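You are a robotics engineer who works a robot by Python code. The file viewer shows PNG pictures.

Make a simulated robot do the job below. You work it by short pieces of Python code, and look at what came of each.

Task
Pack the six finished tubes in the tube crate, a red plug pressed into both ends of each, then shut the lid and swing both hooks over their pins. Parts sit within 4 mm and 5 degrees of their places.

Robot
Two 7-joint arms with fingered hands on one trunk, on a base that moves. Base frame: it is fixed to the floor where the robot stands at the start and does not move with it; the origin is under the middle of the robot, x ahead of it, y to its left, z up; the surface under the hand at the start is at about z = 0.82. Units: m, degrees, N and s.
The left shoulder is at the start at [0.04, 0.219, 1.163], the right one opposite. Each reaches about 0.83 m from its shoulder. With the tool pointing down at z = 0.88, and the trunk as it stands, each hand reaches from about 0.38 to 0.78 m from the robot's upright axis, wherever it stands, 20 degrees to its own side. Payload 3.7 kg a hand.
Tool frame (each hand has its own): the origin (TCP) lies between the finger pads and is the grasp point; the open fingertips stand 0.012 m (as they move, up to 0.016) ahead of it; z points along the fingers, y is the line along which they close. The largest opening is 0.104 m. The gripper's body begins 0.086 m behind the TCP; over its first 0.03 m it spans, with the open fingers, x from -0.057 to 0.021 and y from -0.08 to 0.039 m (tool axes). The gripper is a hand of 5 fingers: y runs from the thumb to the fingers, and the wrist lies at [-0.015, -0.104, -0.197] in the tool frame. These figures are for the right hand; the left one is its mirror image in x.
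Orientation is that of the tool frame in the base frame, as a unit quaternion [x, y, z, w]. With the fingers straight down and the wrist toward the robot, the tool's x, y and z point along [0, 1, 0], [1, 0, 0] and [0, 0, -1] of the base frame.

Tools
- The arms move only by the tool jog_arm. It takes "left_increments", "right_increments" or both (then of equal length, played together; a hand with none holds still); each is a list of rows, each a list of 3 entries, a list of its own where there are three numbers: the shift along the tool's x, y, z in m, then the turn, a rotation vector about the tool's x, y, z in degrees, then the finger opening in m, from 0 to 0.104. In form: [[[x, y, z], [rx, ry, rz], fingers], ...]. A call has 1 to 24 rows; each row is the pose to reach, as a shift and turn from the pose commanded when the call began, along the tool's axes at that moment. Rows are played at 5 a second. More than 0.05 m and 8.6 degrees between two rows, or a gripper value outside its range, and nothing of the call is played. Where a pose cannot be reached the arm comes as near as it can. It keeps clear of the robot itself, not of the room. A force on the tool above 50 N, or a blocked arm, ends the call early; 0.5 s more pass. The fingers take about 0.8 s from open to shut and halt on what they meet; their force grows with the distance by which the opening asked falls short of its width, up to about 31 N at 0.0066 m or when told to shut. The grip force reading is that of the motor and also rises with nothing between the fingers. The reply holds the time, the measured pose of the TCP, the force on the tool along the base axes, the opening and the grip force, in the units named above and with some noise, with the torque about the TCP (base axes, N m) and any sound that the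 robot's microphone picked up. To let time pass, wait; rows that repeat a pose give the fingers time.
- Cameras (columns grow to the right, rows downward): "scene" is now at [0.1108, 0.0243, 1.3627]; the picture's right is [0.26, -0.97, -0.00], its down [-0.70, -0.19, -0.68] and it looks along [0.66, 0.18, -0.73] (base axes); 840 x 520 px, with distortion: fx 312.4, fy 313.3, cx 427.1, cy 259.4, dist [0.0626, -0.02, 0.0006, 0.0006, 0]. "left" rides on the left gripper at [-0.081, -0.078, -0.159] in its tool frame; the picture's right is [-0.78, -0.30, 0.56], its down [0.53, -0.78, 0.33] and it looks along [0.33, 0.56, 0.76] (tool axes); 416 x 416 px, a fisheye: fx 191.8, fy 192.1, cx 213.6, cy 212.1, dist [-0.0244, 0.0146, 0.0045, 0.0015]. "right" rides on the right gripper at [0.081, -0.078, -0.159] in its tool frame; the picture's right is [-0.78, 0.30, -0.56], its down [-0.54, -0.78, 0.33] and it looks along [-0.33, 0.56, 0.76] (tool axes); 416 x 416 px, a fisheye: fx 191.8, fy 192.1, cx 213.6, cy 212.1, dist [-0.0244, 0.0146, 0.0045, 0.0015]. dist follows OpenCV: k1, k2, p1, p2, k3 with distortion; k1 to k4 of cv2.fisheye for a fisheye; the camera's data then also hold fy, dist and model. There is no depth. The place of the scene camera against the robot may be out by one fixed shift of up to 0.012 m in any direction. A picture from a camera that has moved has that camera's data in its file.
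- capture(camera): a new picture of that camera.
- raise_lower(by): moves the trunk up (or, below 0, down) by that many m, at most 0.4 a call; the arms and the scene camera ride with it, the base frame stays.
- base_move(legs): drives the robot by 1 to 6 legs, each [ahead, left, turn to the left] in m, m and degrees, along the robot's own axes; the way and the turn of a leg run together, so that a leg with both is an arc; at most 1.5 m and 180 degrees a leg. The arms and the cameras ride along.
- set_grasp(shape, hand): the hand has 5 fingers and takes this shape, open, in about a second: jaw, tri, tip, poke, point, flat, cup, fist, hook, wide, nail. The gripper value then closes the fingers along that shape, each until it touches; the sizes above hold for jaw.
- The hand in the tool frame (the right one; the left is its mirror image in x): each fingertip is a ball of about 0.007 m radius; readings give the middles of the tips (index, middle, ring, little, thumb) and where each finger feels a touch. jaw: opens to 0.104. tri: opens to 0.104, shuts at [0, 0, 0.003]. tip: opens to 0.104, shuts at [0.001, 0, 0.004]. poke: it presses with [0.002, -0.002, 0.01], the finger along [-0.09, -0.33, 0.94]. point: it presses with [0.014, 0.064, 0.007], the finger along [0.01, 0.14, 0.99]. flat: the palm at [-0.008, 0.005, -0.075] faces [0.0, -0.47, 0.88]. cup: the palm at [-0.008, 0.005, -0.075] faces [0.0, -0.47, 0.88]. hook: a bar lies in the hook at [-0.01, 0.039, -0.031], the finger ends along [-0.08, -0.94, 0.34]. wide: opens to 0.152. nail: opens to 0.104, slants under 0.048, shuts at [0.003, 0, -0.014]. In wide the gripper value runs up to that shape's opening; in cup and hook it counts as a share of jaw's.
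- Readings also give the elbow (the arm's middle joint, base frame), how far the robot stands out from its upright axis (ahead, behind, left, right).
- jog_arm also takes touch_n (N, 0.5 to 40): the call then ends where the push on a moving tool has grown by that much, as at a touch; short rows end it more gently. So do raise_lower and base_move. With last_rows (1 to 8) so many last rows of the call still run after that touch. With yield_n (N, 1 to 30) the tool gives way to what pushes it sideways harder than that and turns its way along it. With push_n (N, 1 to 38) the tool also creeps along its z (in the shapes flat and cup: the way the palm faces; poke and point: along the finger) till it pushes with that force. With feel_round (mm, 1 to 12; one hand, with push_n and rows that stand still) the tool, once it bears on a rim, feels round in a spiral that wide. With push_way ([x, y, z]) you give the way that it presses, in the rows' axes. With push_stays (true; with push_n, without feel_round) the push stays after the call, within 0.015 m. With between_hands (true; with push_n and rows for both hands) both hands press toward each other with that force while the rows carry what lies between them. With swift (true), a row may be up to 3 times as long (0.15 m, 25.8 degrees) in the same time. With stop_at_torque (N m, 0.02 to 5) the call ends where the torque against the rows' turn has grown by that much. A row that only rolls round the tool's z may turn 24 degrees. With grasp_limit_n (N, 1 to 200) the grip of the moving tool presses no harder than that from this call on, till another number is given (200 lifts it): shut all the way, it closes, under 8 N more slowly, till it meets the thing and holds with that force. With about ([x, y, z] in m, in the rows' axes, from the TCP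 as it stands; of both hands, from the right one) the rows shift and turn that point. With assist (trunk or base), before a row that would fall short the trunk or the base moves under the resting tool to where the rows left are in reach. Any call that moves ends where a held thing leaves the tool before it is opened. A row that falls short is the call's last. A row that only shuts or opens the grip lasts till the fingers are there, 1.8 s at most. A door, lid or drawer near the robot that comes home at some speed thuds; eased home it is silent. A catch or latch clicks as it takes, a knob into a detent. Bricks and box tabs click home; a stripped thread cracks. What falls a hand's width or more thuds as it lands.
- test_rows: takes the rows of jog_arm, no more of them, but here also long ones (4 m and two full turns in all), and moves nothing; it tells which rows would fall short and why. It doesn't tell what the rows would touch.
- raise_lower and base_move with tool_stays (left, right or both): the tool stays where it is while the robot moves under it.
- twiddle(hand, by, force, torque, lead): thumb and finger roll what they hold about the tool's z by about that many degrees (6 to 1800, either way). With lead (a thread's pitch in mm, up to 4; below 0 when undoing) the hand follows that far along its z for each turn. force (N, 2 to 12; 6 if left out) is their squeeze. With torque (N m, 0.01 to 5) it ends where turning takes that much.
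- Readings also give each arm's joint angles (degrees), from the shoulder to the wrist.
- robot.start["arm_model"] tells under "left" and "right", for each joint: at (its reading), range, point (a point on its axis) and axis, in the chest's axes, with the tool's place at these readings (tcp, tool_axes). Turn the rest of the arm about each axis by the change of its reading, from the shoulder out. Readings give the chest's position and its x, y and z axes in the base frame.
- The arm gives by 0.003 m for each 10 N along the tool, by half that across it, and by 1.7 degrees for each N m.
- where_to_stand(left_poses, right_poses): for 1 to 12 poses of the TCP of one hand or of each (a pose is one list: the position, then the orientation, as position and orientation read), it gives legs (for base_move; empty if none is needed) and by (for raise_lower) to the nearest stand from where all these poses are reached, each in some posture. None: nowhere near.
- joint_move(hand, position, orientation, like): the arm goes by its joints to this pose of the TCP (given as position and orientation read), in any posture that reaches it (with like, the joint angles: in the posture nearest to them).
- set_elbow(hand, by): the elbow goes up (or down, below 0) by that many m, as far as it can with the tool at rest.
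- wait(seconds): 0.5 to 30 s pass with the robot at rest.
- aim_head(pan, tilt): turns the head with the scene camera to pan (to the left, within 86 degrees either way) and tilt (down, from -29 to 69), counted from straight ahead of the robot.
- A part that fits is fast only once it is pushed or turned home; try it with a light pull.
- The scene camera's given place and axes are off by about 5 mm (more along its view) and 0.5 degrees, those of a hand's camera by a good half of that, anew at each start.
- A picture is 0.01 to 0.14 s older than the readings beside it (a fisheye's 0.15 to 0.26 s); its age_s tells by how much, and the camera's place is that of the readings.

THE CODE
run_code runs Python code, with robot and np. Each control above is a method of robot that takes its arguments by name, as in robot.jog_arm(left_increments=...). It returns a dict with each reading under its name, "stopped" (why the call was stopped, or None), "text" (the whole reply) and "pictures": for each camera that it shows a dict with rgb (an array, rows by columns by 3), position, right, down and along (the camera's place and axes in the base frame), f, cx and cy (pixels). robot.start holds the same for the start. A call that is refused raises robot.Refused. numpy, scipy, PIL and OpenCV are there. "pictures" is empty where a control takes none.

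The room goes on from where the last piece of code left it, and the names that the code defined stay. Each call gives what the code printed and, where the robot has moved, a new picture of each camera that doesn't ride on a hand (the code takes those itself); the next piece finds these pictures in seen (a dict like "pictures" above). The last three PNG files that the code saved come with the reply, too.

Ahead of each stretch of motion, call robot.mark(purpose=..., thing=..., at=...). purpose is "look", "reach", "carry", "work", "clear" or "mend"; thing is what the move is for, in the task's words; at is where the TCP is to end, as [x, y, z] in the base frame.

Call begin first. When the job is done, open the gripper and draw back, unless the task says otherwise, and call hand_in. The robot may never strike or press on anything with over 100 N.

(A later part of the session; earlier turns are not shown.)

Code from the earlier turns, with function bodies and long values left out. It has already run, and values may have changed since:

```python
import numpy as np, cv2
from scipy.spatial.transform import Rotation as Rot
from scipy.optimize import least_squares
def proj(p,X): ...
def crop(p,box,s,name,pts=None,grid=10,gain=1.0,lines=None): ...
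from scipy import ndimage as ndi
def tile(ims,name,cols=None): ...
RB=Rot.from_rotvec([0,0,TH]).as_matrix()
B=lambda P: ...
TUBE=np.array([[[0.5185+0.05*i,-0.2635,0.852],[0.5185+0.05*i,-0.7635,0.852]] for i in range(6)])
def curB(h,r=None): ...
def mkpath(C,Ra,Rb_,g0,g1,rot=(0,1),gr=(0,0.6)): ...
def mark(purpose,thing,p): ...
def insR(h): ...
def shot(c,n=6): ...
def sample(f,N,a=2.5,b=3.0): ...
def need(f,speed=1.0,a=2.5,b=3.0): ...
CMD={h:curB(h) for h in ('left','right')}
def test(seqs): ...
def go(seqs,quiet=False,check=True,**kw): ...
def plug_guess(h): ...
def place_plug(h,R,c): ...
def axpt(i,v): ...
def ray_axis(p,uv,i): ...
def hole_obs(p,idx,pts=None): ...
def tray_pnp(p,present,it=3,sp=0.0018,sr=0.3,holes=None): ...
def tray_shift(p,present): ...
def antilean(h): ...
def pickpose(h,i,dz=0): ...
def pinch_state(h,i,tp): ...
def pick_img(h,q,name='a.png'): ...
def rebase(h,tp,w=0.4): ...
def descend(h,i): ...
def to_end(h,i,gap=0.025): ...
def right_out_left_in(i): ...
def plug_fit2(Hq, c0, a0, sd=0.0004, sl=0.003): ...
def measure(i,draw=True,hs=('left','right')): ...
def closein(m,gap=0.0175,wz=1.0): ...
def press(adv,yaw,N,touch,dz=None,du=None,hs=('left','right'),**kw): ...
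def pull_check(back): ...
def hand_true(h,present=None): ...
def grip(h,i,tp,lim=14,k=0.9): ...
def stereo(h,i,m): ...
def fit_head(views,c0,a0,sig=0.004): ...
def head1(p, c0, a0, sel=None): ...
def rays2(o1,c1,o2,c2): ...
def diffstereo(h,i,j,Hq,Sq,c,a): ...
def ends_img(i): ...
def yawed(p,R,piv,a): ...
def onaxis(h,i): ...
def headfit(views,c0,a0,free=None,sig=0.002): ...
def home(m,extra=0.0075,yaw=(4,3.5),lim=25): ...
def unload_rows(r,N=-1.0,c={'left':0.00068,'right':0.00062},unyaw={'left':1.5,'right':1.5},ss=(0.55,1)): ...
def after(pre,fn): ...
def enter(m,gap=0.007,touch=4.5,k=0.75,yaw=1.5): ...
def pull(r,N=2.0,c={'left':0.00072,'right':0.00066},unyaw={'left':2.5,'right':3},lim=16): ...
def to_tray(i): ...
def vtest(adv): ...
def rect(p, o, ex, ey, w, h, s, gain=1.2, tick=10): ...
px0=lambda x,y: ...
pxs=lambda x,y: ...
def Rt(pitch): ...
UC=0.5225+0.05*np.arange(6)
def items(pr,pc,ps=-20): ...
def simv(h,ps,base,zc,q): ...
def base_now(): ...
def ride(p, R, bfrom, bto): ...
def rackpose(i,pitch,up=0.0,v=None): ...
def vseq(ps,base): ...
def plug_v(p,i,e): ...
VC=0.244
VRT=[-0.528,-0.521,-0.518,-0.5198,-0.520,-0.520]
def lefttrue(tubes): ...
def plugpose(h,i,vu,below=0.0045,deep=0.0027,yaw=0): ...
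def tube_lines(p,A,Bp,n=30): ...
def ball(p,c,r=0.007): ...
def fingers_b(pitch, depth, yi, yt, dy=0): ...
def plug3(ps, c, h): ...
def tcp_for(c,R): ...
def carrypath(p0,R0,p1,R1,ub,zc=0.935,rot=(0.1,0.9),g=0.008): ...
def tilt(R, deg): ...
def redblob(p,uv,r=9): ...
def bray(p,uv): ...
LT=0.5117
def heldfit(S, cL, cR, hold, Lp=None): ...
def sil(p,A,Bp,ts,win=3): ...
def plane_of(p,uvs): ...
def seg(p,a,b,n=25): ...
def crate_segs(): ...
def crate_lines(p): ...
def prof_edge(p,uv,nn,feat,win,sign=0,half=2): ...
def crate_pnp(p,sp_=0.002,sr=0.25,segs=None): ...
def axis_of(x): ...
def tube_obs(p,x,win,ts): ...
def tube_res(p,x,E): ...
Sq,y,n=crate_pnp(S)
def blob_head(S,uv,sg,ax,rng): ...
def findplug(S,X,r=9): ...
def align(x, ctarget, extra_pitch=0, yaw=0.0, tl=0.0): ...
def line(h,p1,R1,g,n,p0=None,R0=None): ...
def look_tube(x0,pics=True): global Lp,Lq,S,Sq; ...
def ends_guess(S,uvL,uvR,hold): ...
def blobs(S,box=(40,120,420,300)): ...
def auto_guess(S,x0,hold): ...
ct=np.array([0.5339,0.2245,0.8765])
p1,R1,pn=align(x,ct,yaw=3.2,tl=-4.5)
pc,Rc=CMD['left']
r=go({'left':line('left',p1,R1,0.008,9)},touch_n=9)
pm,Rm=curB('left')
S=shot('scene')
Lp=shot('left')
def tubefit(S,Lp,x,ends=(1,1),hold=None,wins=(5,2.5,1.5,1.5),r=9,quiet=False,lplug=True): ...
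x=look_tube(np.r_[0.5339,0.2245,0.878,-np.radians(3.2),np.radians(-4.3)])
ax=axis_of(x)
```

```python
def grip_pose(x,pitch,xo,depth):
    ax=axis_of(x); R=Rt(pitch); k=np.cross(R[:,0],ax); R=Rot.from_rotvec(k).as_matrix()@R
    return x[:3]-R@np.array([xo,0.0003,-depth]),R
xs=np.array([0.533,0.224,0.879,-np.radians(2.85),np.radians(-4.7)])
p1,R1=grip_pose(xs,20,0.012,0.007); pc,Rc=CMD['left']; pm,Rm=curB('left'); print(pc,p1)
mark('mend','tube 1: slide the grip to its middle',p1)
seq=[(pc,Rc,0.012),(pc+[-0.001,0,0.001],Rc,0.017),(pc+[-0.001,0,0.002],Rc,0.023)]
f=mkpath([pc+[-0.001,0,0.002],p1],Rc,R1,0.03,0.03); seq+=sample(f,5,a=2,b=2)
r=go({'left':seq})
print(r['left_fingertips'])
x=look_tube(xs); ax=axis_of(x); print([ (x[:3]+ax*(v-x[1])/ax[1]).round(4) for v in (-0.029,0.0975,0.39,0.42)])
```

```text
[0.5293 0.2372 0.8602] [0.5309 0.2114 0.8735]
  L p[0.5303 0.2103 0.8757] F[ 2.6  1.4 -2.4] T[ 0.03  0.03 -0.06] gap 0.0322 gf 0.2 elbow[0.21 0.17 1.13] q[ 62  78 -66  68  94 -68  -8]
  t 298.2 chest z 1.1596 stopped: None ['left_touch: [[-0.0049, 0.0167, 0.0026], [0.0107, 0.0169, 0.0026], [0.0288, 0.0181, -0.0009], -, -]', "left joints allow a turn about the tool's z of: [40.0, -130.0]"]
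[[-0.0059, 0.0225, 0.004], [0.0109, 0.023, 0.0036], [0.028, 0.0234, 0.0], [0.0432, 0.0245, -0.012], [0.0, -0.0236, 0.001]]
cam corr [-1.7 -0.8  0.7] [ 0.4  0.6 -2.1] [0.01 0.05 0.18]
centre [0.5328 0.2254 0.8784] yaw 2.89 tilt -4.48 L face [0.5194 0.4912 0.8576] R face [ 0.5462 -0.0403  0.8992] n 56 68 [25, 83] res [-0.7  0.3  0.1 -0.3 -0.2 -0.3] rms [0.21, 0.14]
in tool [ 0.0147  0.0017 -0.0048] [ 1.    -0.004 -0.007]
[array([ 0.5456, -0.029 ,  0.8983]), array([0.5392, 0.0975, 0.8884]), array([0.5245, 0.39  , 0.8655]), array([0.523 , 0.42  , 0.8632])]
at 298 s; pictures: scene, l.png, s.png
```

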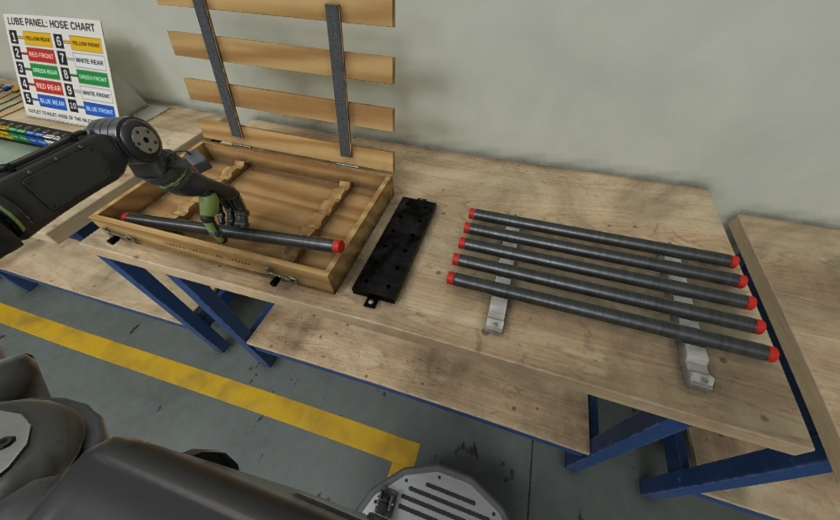

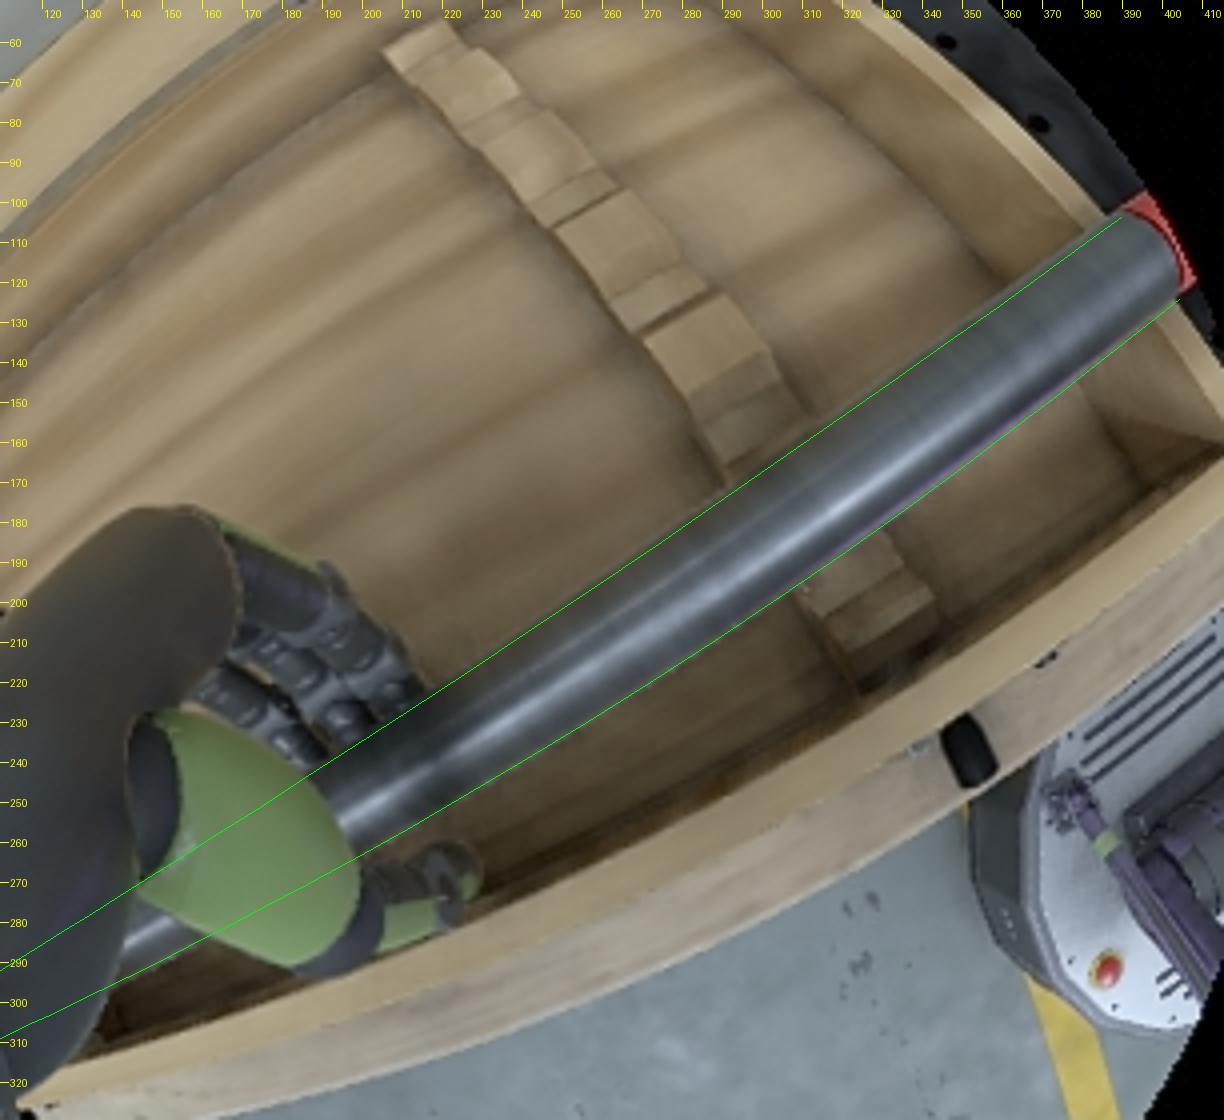

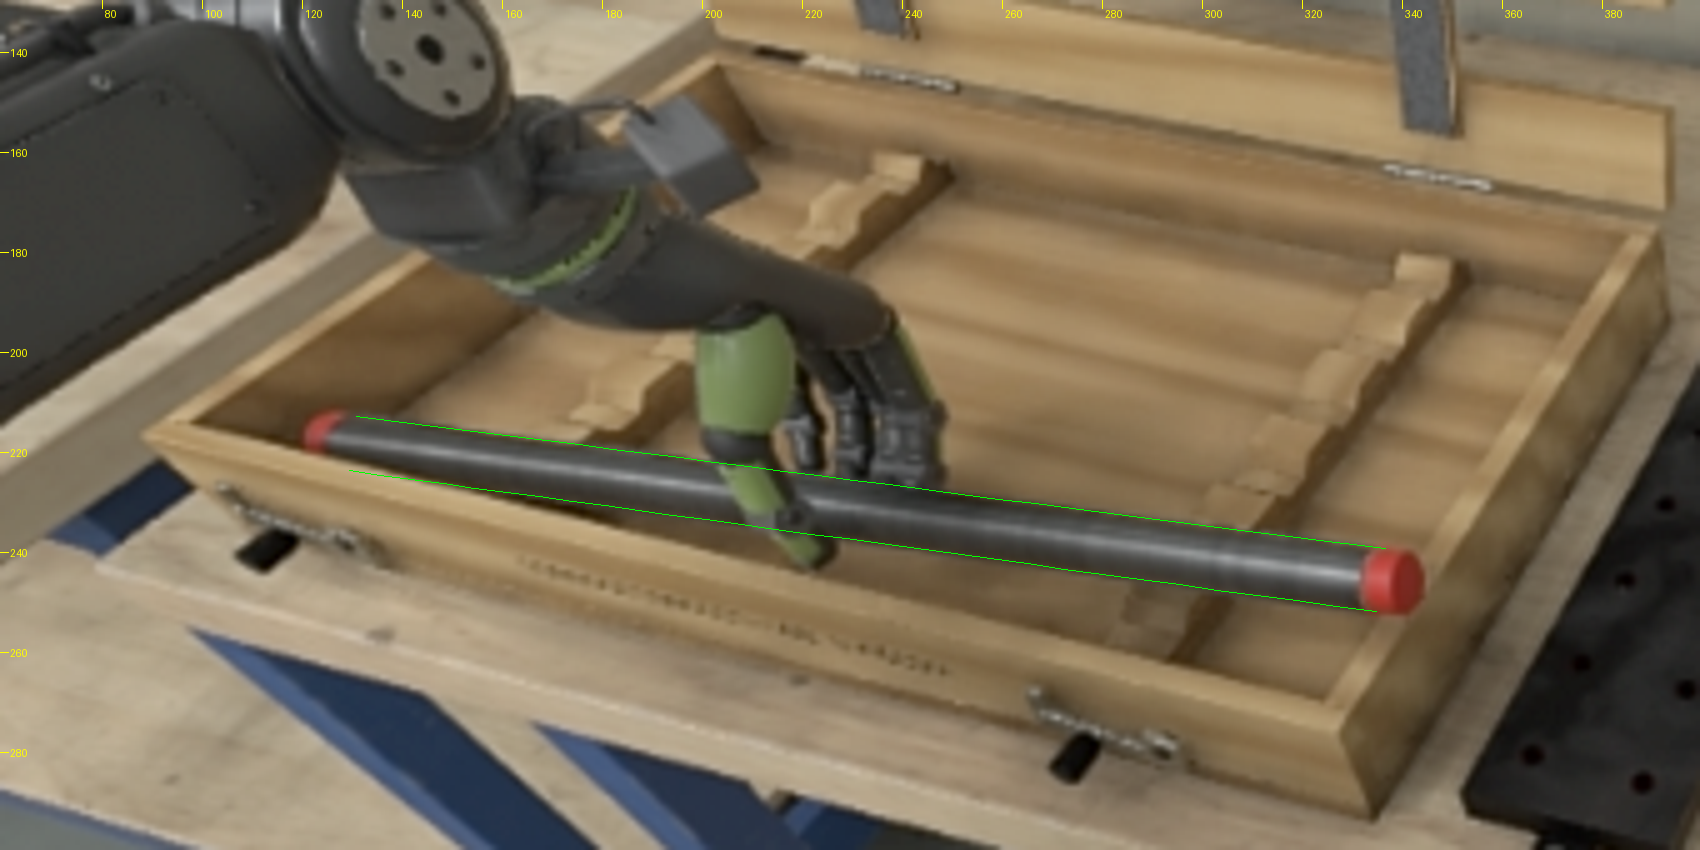

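```python
pc,Rc=CMD['left']; p1=pc+Rc@[0.002,0.003,0.0042]
mark('reach','tube 1',p1)
G=0.0135
r=go({'left':[(pc+(p1-pc)*0.6,Rc,0.03),(p1,Rc,0.03),(p1,Rc,G)]},grasp_limit_n=7)
print(r['left_fingertips'])
```

```text
L p[0.531  0.2131 0.8681] F[-1.  -1.2 -0.1] T[-0.01  0.04 -0.08] gap 0.0218 gf 6.9 elbow[0.22 0.17 1.12] q[ 61  77 -66  67  94 -68 -10]
  t 301.1 chest z 1.1582 stopped: None ['left_touch: [[-0.0057, 0.0126, 0.0], [0.0107, 0.0128, 0.001], [0.0283, 0.0145, -0.0031], [0.0434, 0.0149, -0.0111], [-0.0011, -0.0099, -0.0001]]', "left joints allow a turn about the tool's z of: [40.0, -130.0]"]
[[-0.0058, 0.0181, 0.0034], [0.0111, 0.019, 0.0034], [0.0281, 0.0199, -0.0001], [0.0432, 0.0187, -0.0117], [-0.0009, -0.0155, 0.0022]]
at 301 s; pictures: scene
```

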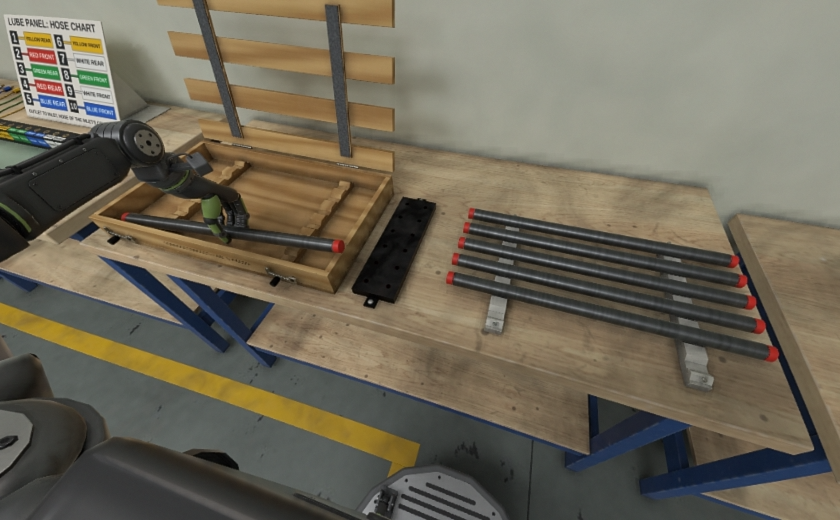

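```python
ct=np.array([UC[0]+0.0005,VC,0.8805])
p1,R1,pn=align(x,ct,yaw=0,tl=-5.4); pc,Rc=CMD['left']; print(pc,p1)
mark('carry','tube 1',p1)
f=mkpath([pc,pc+[0,0,0.009],p1+[0,-0.008,0.003],p1],Rc,R1,G,G,rot=(0.2,1))
r=go({'left':[(pc+[0,0,0.001],Rc,G)]+sample(f,8,a=3,b=3)},grasp_limit_n=24)
print(r['left_fingertips'])
x=look_tube(np.r_[ct,0,np.radians(-5.4)]); ax=axis_of(x); print([ (x[:3]+ax*(v-x[1])/ax[1]).round(4) for v in (-0.029,0.0975,0.39,0.42)])
```

```text
[0.5322 0.213  0.8684] [0.5219 0.2315 0.8707]
  L p[0.5198 0.2332 0.8648] F[  1.   -0.7 -15.2] T[-0.02  0.14 -0.19] gap 0.0174 gf 18.9 elbow[0.21 0.17 1.12] q[ 60  78 -66  62  98 -69 -18]
  t 303.2 chest z 1.1588 stopped: None ['left_touch: [[-0.0068, 0.0156, -0.0002], [0.0113, 0.0155, 0.0018], [0.028, 0.0164, -0.003], [0.0431, 0.0153, -0.0107], [-0.0016, -0.0077, -0.0011]]', "left joints allow a turn about the tool's z of: [30.0, -130.0]"]
[[-0.0045, 0.0189, 0.0039], [0.0111, 0.019, 0.0034], [0.0281, 0.0199, -0.0001], [0.043, 0.0213, -0.0116], [-0.0011, -0.0109, 0.0023]]
cam corr [-1.8 -0.6  1. ] [-1.3 -0.4 -1. ] [0.08 0.11 0.32]
centre [0.5245 0.2444 0.8742] yaw 0.56 tilt -3.32 L face [0.5219 0.5108 0.8588] R face [ 0.5271 -0.022   0.8896] n 54 65 [29, 49] res [-0.2  0.2  0.2 -0.2 -0.1 -0.2] rms [0.29, 0.15]
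in tool [ 0.0102  0.0006 -0.0115] [ 0.999 -0.034 -0.04 ]
[array([ 0.5271, -0.029 ,  0.89  ]), array([0.5259, 0.0975, 0.8827]), array([0.5231, 0.39  , 0.8658]), array([0.5228, 0.42  , 0.864 ])]
at 303 s; pictures: scene, l.png, s.png
```

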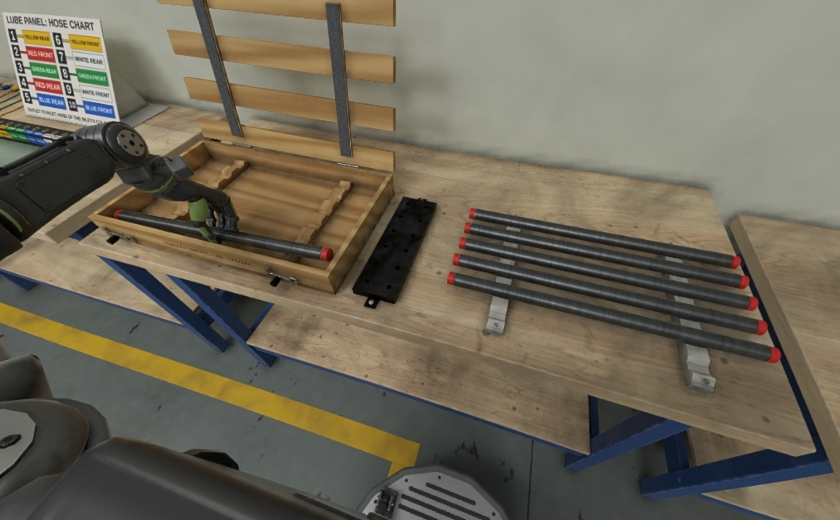

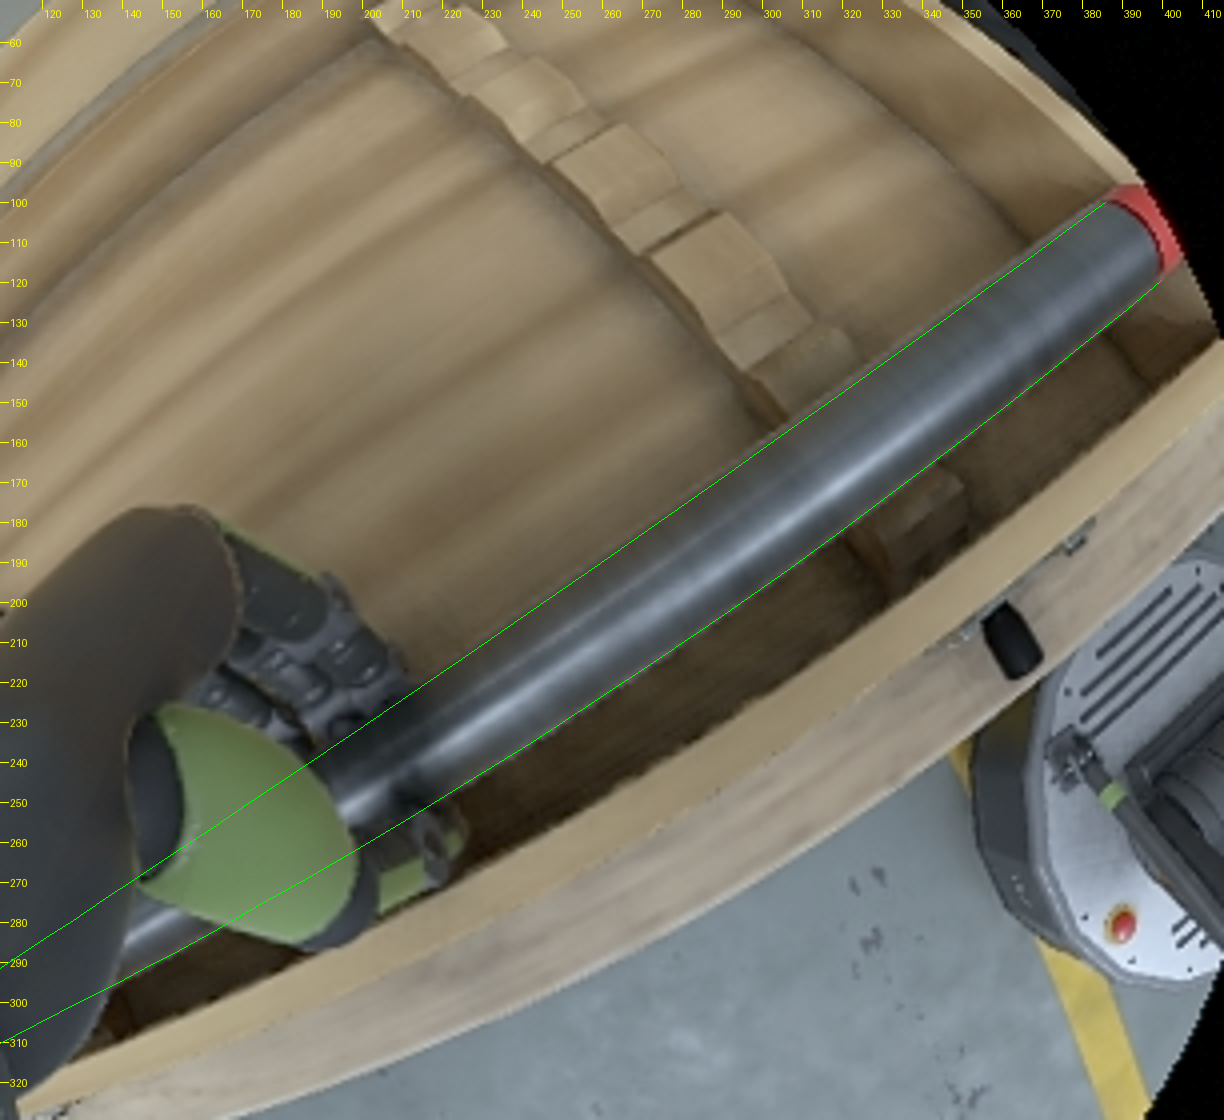

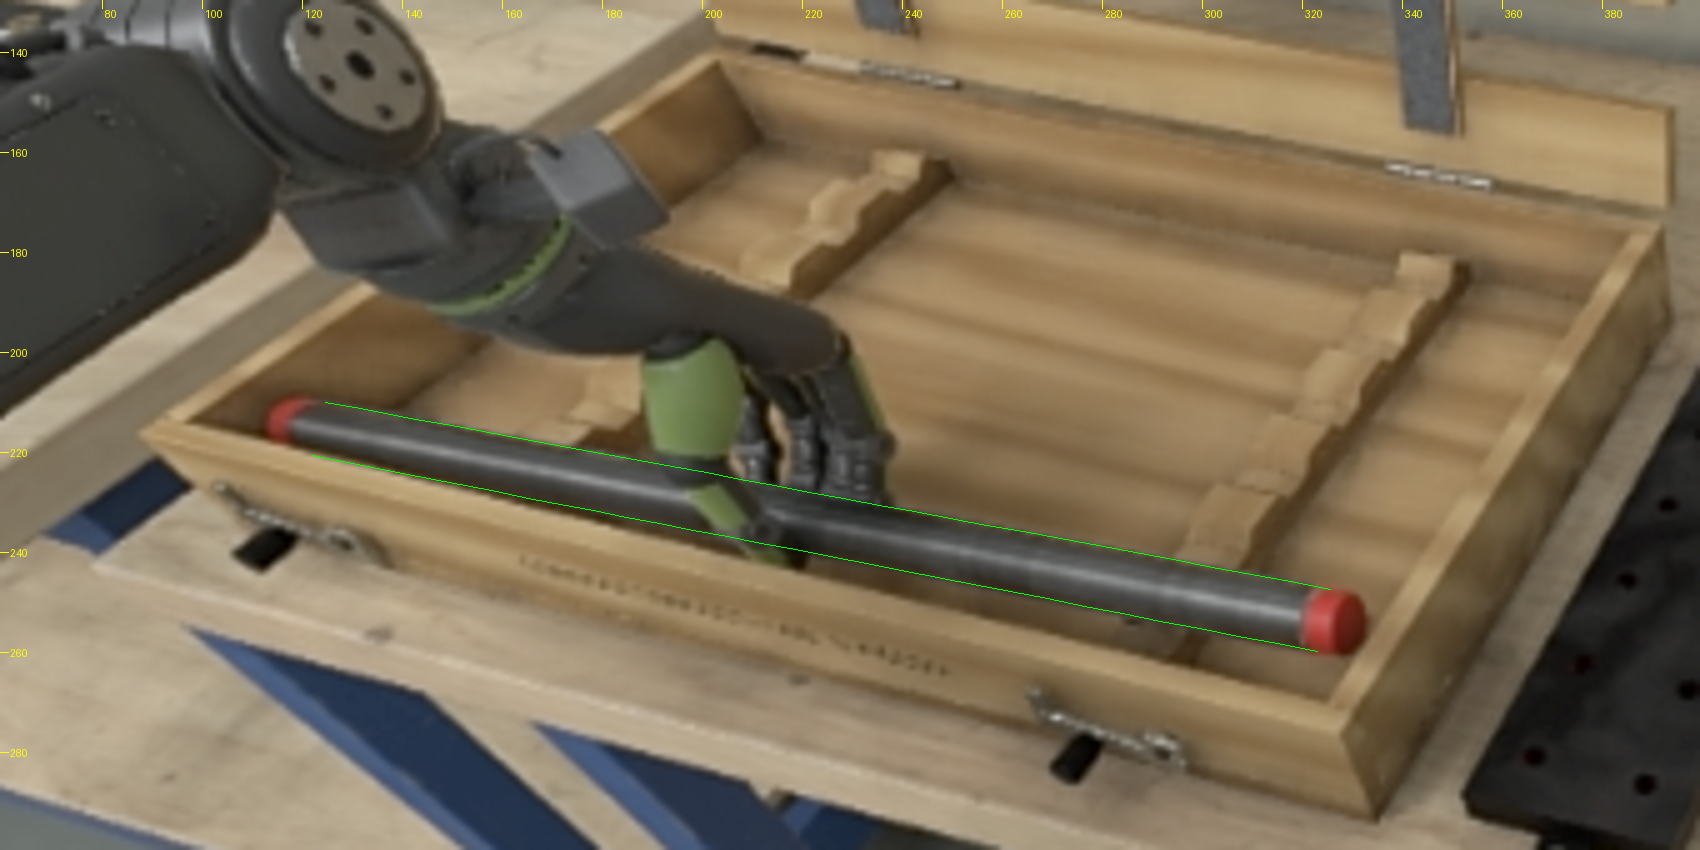

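```python
ct=np.array([UC[0]+0.0005,VC,0.863-0.004])
p1,R1,pn=align(x,ct,yaw=0,tl=0); pc,Rc=CMD['left']; print(pc,p1)
mark('carry','tube 1',p1)
r=go({'left':line('left',p1,R1,G,6)},touch_n=12)
print(r['left_fingertips'])
x=look_tube(np.r_[UC[0],VC,0.864,0,0]); ax=axis_of(x); print([ (x[:3]+ax*(v-x[1])/ax[1]).round(4) for v in (0.0825,0.405)])
```

```text
[0.5219 0.2315 0.8707] [0.5203 0.2317 0.8549]
  L p[0.5187 0.2325 0.8534] F[-1.   0.6 -2.8] T[ 0.01  0.06 -0.2 ] gap 0.0182 gf 20.4 elbow[0.21 0.17 1.12] q[ 59  78 -67  66  95 -65 -16]
  t 304.7 chest z 1.1592 stopped: None ['left_touch: [[-0.0062, 0.0152, -0.001], [0.0114, 0.0141, -0.0006], [0.0282, 0.0152, -0.0025], [0.0433, 0.0158, -0.0107], [-0.0012, -0.007, -0.0018]]', "left joints allow a turn about the tool's z of: [40.0, -140.0]"]
[[-0.0059, 0.0187, 0.0037], [0.0111, 0.019, 0.0034], [0.0281, 0.0199, -0.0001], [0.043, 0.0213, -0.0116], [-0.0011, -0.0109, 0.0023]]
cam corr [-1.8 -0.4  1. ] [-0.6  1.3 -0.3] [0.   0.01 0.27]
centre [0.523  0.2433 0.8643] yaw 0.09 tilt -0.25 L face [0.5225 0.5102 0.8631] R face [ 0.5234 -0.0235  0.8654] n 28 75 [32, 36] res [-0.2  0.  -0.1  0.1 -0.   0.1] rms [0.13, 0.29]
in tool [ 0.0104 -0.0001 -0.0121] [ 0.999 -0.029 -0.035]
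[array([0.5232, 0.0825, 0.865 ]), array([0.5227, 0.405 , 0.8636])]
at 305 s; pictures: scene, l.png, s.png
```

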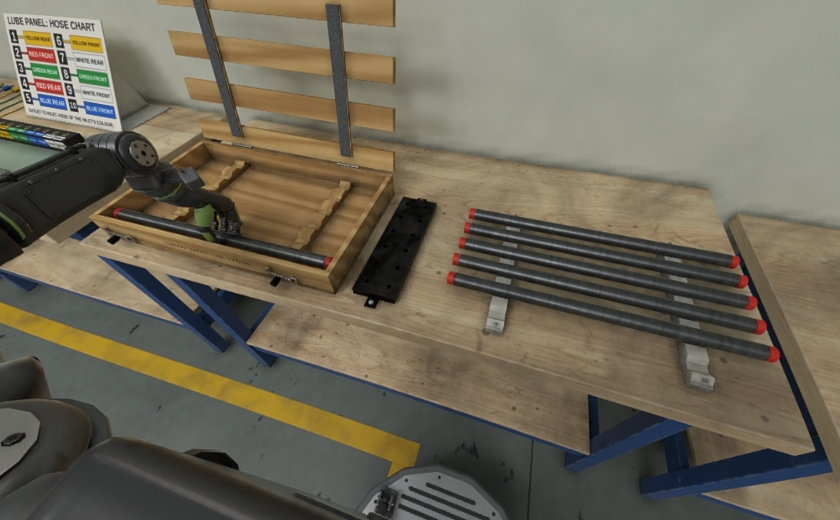

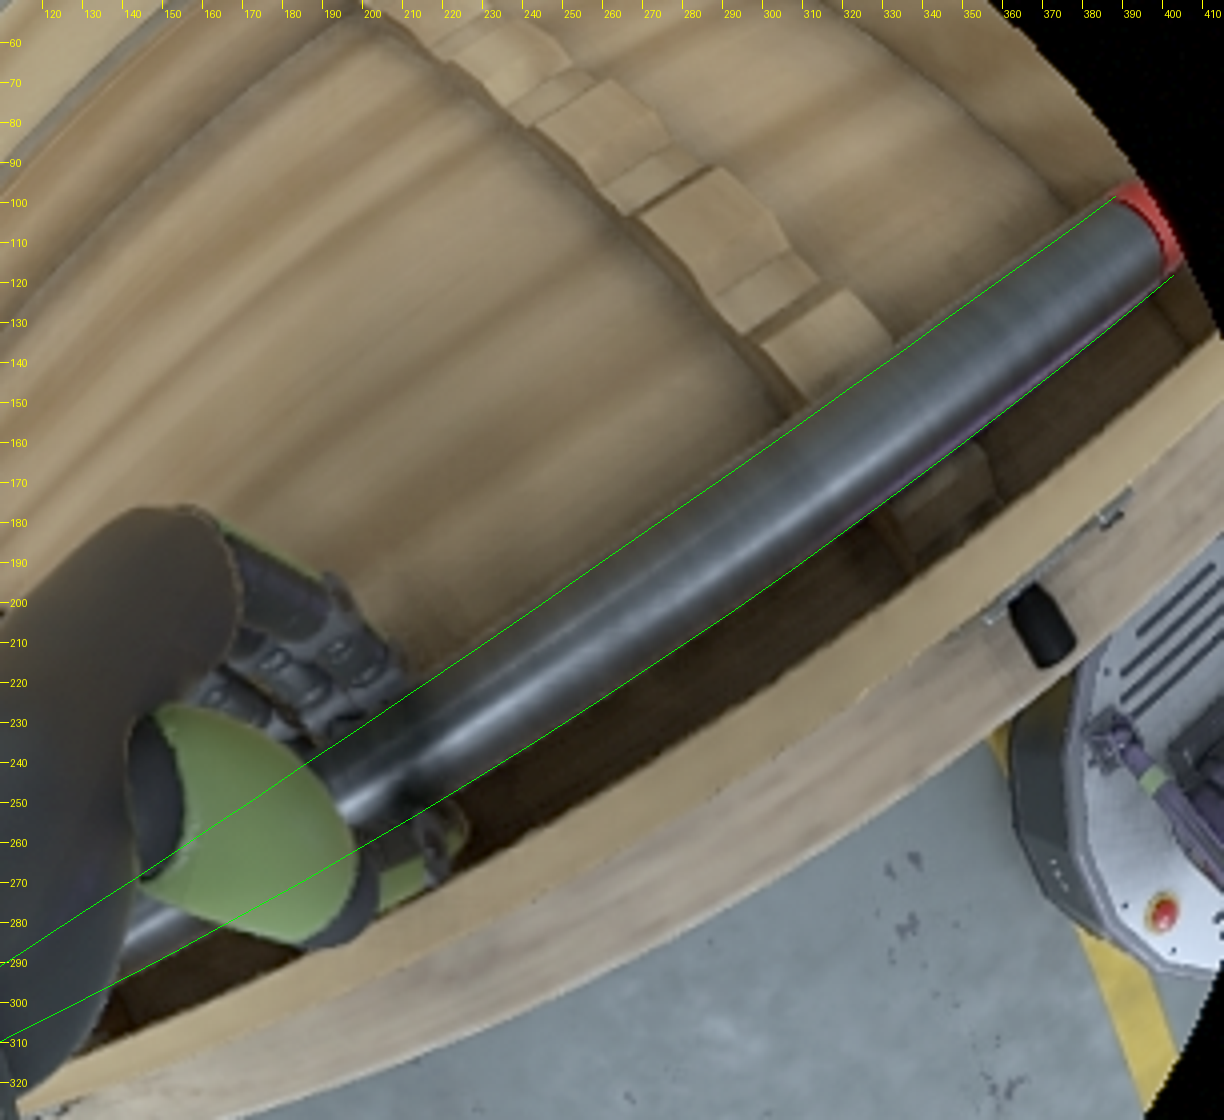

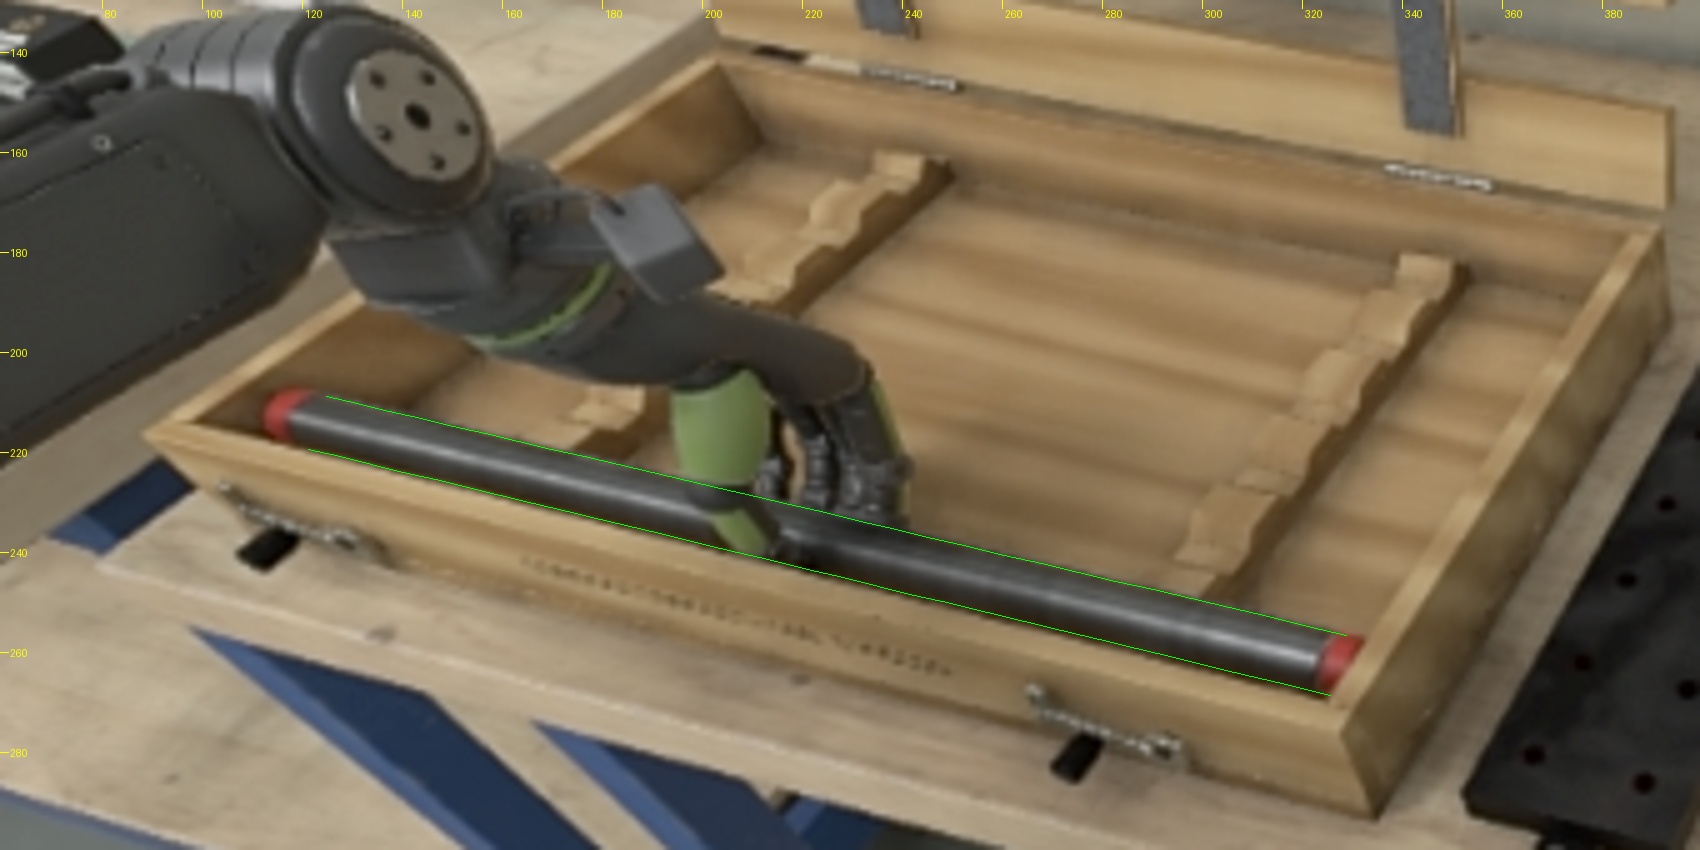

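```python
GO=0.030
def rack_grip(i,pitch):
    R=Rt(pitch); return axpt(i,VRT[i]-0.006)+R@np.array([0,-0.0017,0.0085]),R
def release_rows(dy=0.002):
    pc,Rc=CMD['left']
    return [(pc+Rc@np.array([0,y*dy,z]),Rc,g) for y,z,g in ((0.5,-0.002,0.019),(1,-0.005,0.024),(1,-0.011,GO),(1,-0.026,GO))]
def backpath(p0,R0,p1,R1,ub,zc=0.935):
    C=[p0,p0-R0[:,2]*0.07,[p0[0]+0.01,p0[1]-0.03,zc],[ub,0.0,zc],[ub,-0.30,zc],[p1[0]+0.0,p1[1]+0.02,zc],p1-R1[:,2]*0.05,p1]
    return mkpath([np.array(c,float) for c in C],R0,R1,GO,GO,rot=(0.1,0.9))
pg,Rg=rack_grip(1,-17); ph=pg-Rg[:,2]*0.036
rel=release_rows(); f=backpath(rel[-1][0],rel[-1][1],ph,Rg,0.72); print(need(f,a=1.5,b=3))
ps=rel+sample(f,20,a=1.5,b=3)
P=np.array([p[0] for p in ps]); print(np.c_[P,np.r_[0,np.linalg.norm(np.diff(P,axis=0),axis=1)]].round(3))
print(test({'left':ps}))
```

```text
20
[[ 0.522  0.232  0.856  0.   ]
 [ 0.524  0.232  0.859  0.003]
 [ 0.526  0.232  0.865  0.006]
 [ 0.531  0.233  0.879  0.015]
 [ 0.539  0.231  0.899  0.022]
 [ 0.561  0.198  0.923  0.046]
 [ 0.581  0.155  0.93   0.048]
 [ 0.598  0.11   0.932  0.048]
 [ 0.612  0.064  0.934  0.048]
 [ 0.624  0.018  0.934  0.048]
 [ 0.633 -0.03   0.934  0.048]
 [ 0.639 -0.077  0.934  0.048]
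 [ 0.643 -0.125  0.934  0.048]
 [ 0.643 -0.173  0.934  0.048]
 [ 0.641 -0.221  0.933  0.048]
 [ 0.636 -0.269  0.932  0.048]
 [ 0.629 -0.316  0.931  0.048]
 [ 0.618 -0.363  0.93   0.048]
 [ 0.605 -0.409  0.927  0.048]
 [ 0.588 -0.454  0.923  0.048]
 [ 0.569 -0.497  0.914  0.048]
 [ 0.558 -0.524  0.895  0.035]
 [ 0.56  -0.527  0.879  0.017]
 [ 0.561 -0.527  0.877  0.002]]
every row is in reach
at 305 s; pictures: scene
```

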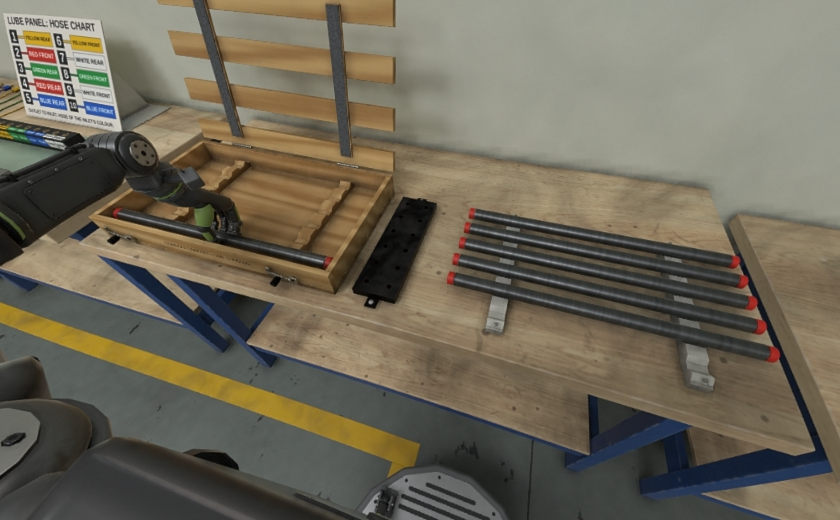

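```python
mark('clear','tube 1',rel[2][0])
r=go({'left':rel[:3]})
if r['stopped'] is None and abs(r['left_wrist_force'][2])<8:
    mark('reach','tube 2',ph)
    r=go({'left':rel[3:]+sample(f,22,a=1.5,b=3.5)})
    print(r['left_fingertips'])
S=shot('scene'); Lp=shot('left'); Rq=shot('right')
crop(S,(60,130,400,300),5,'s.png',gain=1.3,grid=20)
crop(Lp,(130,60,416,330),4,'l.png',gain=1.4,lines=tube_lines(Lp,TUBE[1,0],TUBE[1,1])+tube_lines(Lp,TUBE[2,0],TUBE[2,1]))
print([plug_v(Rq,i,1) for i in range(1,6)])
```

```text
L p[0.5247 0.2315 0.8651] F[2.2 0.2 0.5] T[ 0.03  0.   -0.02] gap 0.0297 gf 0.0 elbow[0.21 0.17 1.12] q[ 60  77 -66  65  94 -67 -15]
  t 306.5 chest z 1.1588 stopped: None ['left_touch: [[-0.0066, 0.0158, 0.0044], -, -, -, [-0.0006, -0.0328, -0.0034]]', "left joints allow a turn about the tool's z of: [40.0, -130.0]"]
  L p[ 0.5599 -0.5274  0.8819] F[-0.3  0.9  0.6] T[ 0.03  0.04 -0.04] gap 0.0303 gf 0.1 elbow[ 0.42 -0.21  1.05] q[ 69 -11 -93  86  16 -96  95]
  t 312.2 chest z 1.1586 stopped: None ["left joints allow a turn about the tool's z of: [160.0, -30.0]"]
[[-0.0061, 0.0216, 0.0042], [0.0107, 0.0216, 0.004], [0.0279, 0.0225, -0.0003], [0.0422, 0.0248, -0.0123], [0.0001, -0.0227, 0.0033]]
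[(np.float64(-0.776), np.float64(0.7), 98), (np.float64(-0.773), np.float64(0.9), 92), (np.float64(-0.7746), np.float64(0.9), 85), (np.float64(-0.7745), np.float64(1.3), 78), (np.float64(-0.774), np.float64(0.4), 67)]
at 312 s; pictures: scene, s.png, l.png
```

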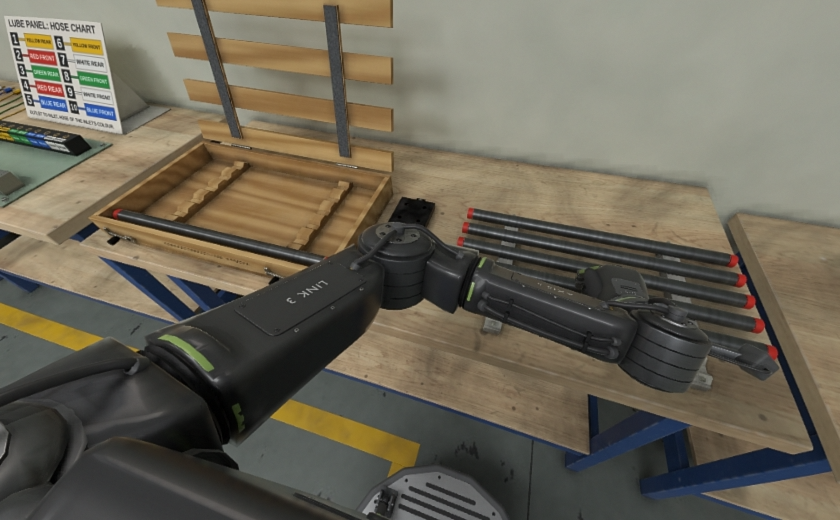

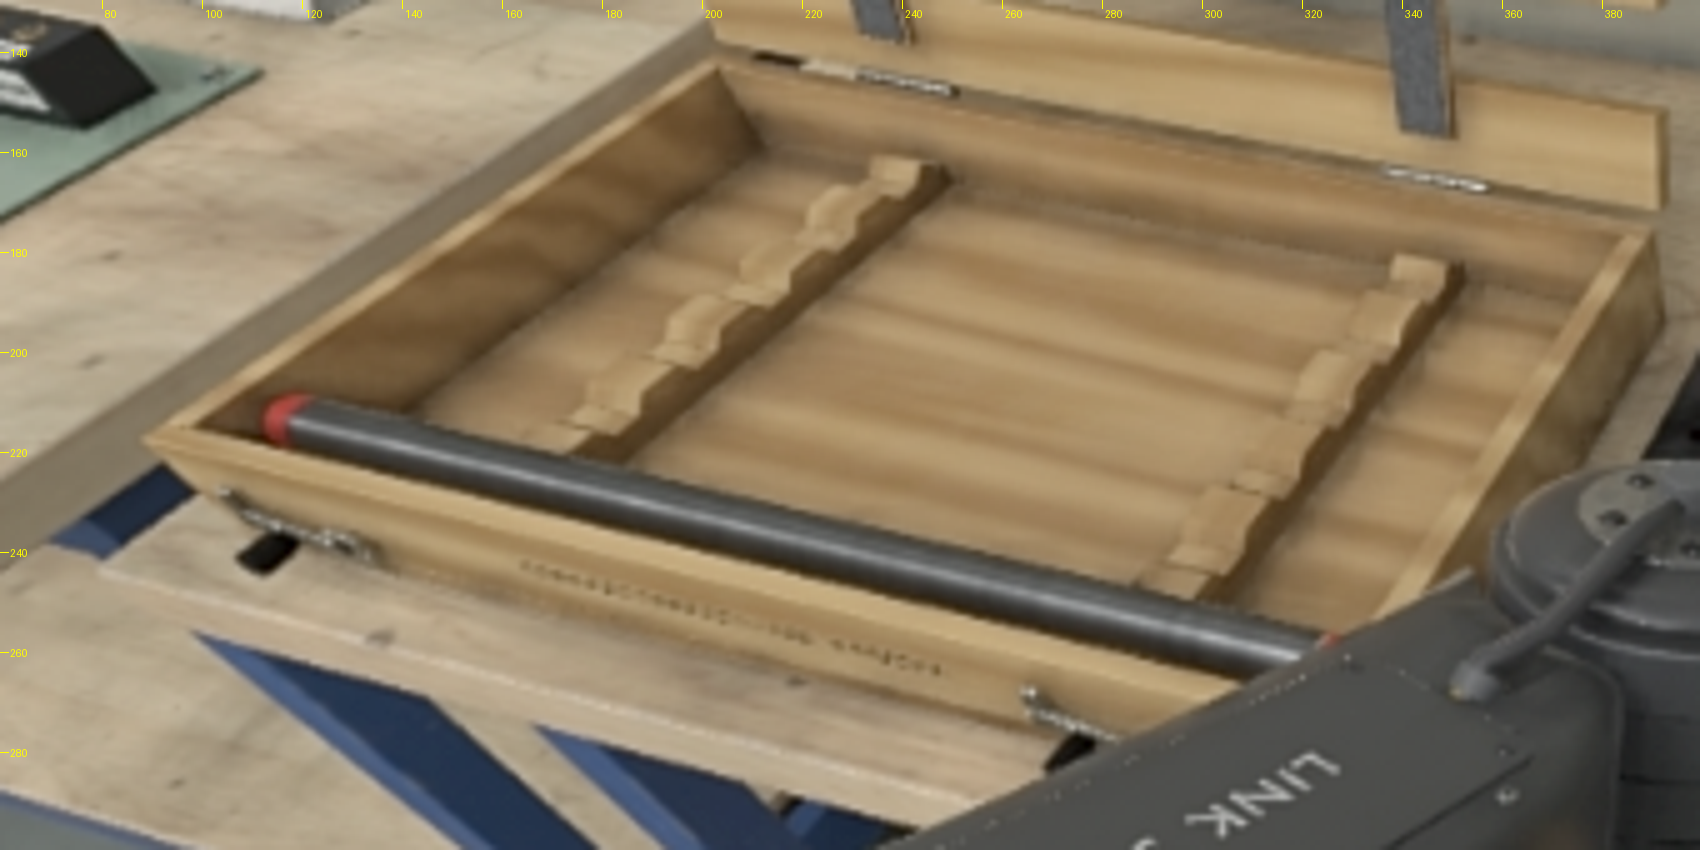

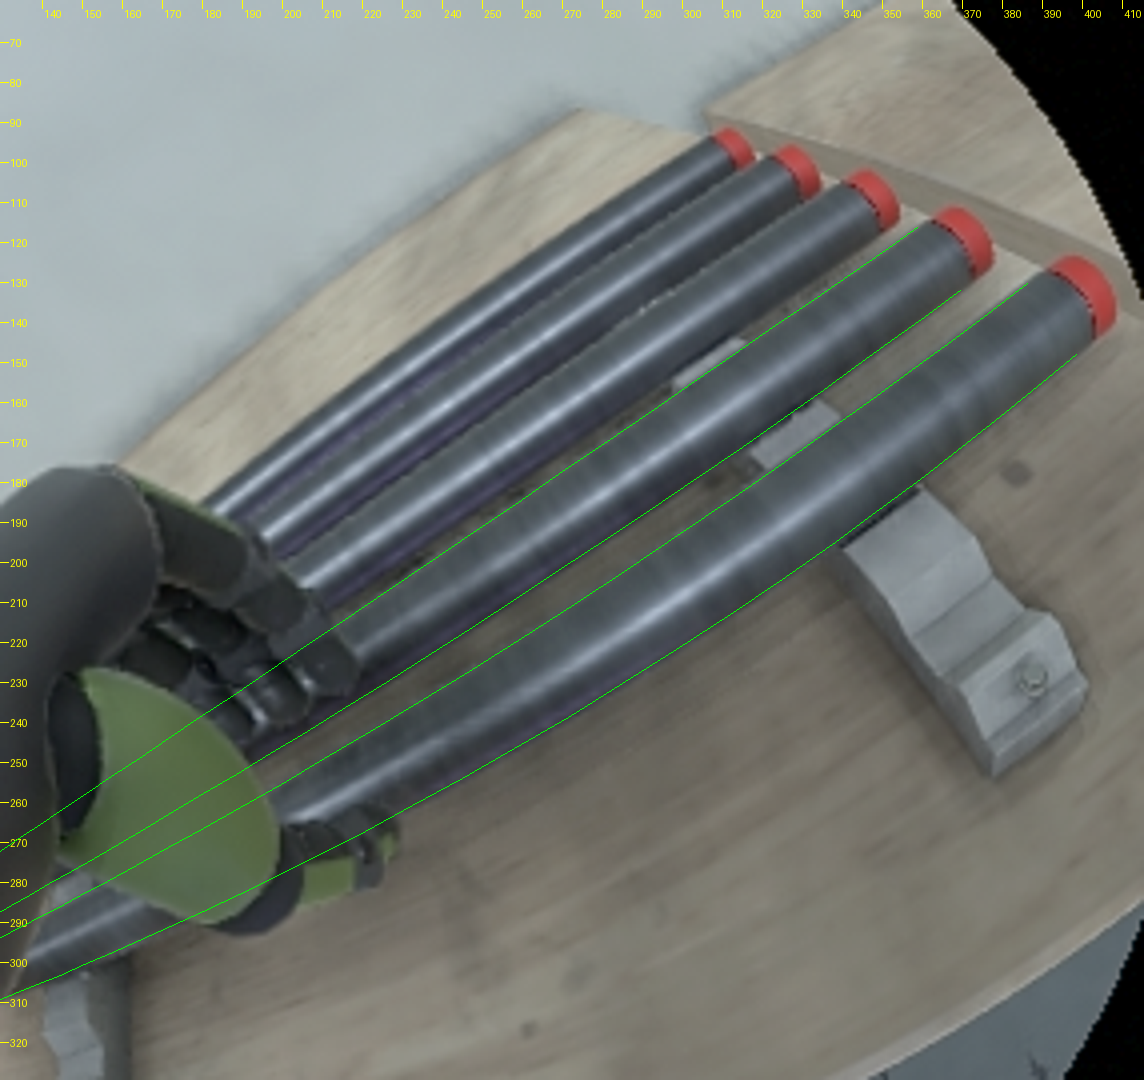

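```python
def descend(i,pg,Rg):
    pc,Rc=CMD['left']
    ps=sample(mkpath([pc,pg],Rc,Rg,GO,GO),6,a=2,b=3); ps=[(p,R,0.0265 if np.linalg.norm(p-pg)<0.006 else GO) for p,R,g in ps]
    mark('reach',f'tube {i+1}',pg)
    r=go({'left':ps},touch_n=8); pm,Rm=curB('left')
    print(r['left_fingertips'],'axis in tool',(Rm.T@(axpt(i,VRT[i])-pm)).round(4)); return r
r=descend(1,pg,Rg)
```

```text
L p[ 0.5696 -0.5253  0.8483] F[1.6 0.4 0.7] T[ 0.01  0.02 -0.04] gap 0.0264 gf 0.0 elbow[ 0.41 -0.22  1.02] q[ 63 -11 -92  82   9 -92  93]
  t 314.4 chest z 1.1587 stopped: None ['left_touch: [[-0.0059, 0.0152, 0.0035], [0.0107, 0.016, 0.0032], [0.0273, 0.0157, -0.0008], -, -]', "left joints allow a turn about the tool's z of: [90.0, -20.0]"]
[[-0.006, 0.0212, 0.005], [0.0107, 0.0211, 0.004], [0.0278, 0.0223, -0.0001], [0.0417, 0.0226, -0.0117], [0.0007, -0.0218, 0.0031]] axis in tool [ 0.0043  0.0019 -0.0026]
at 314 s; pictures: scene
```

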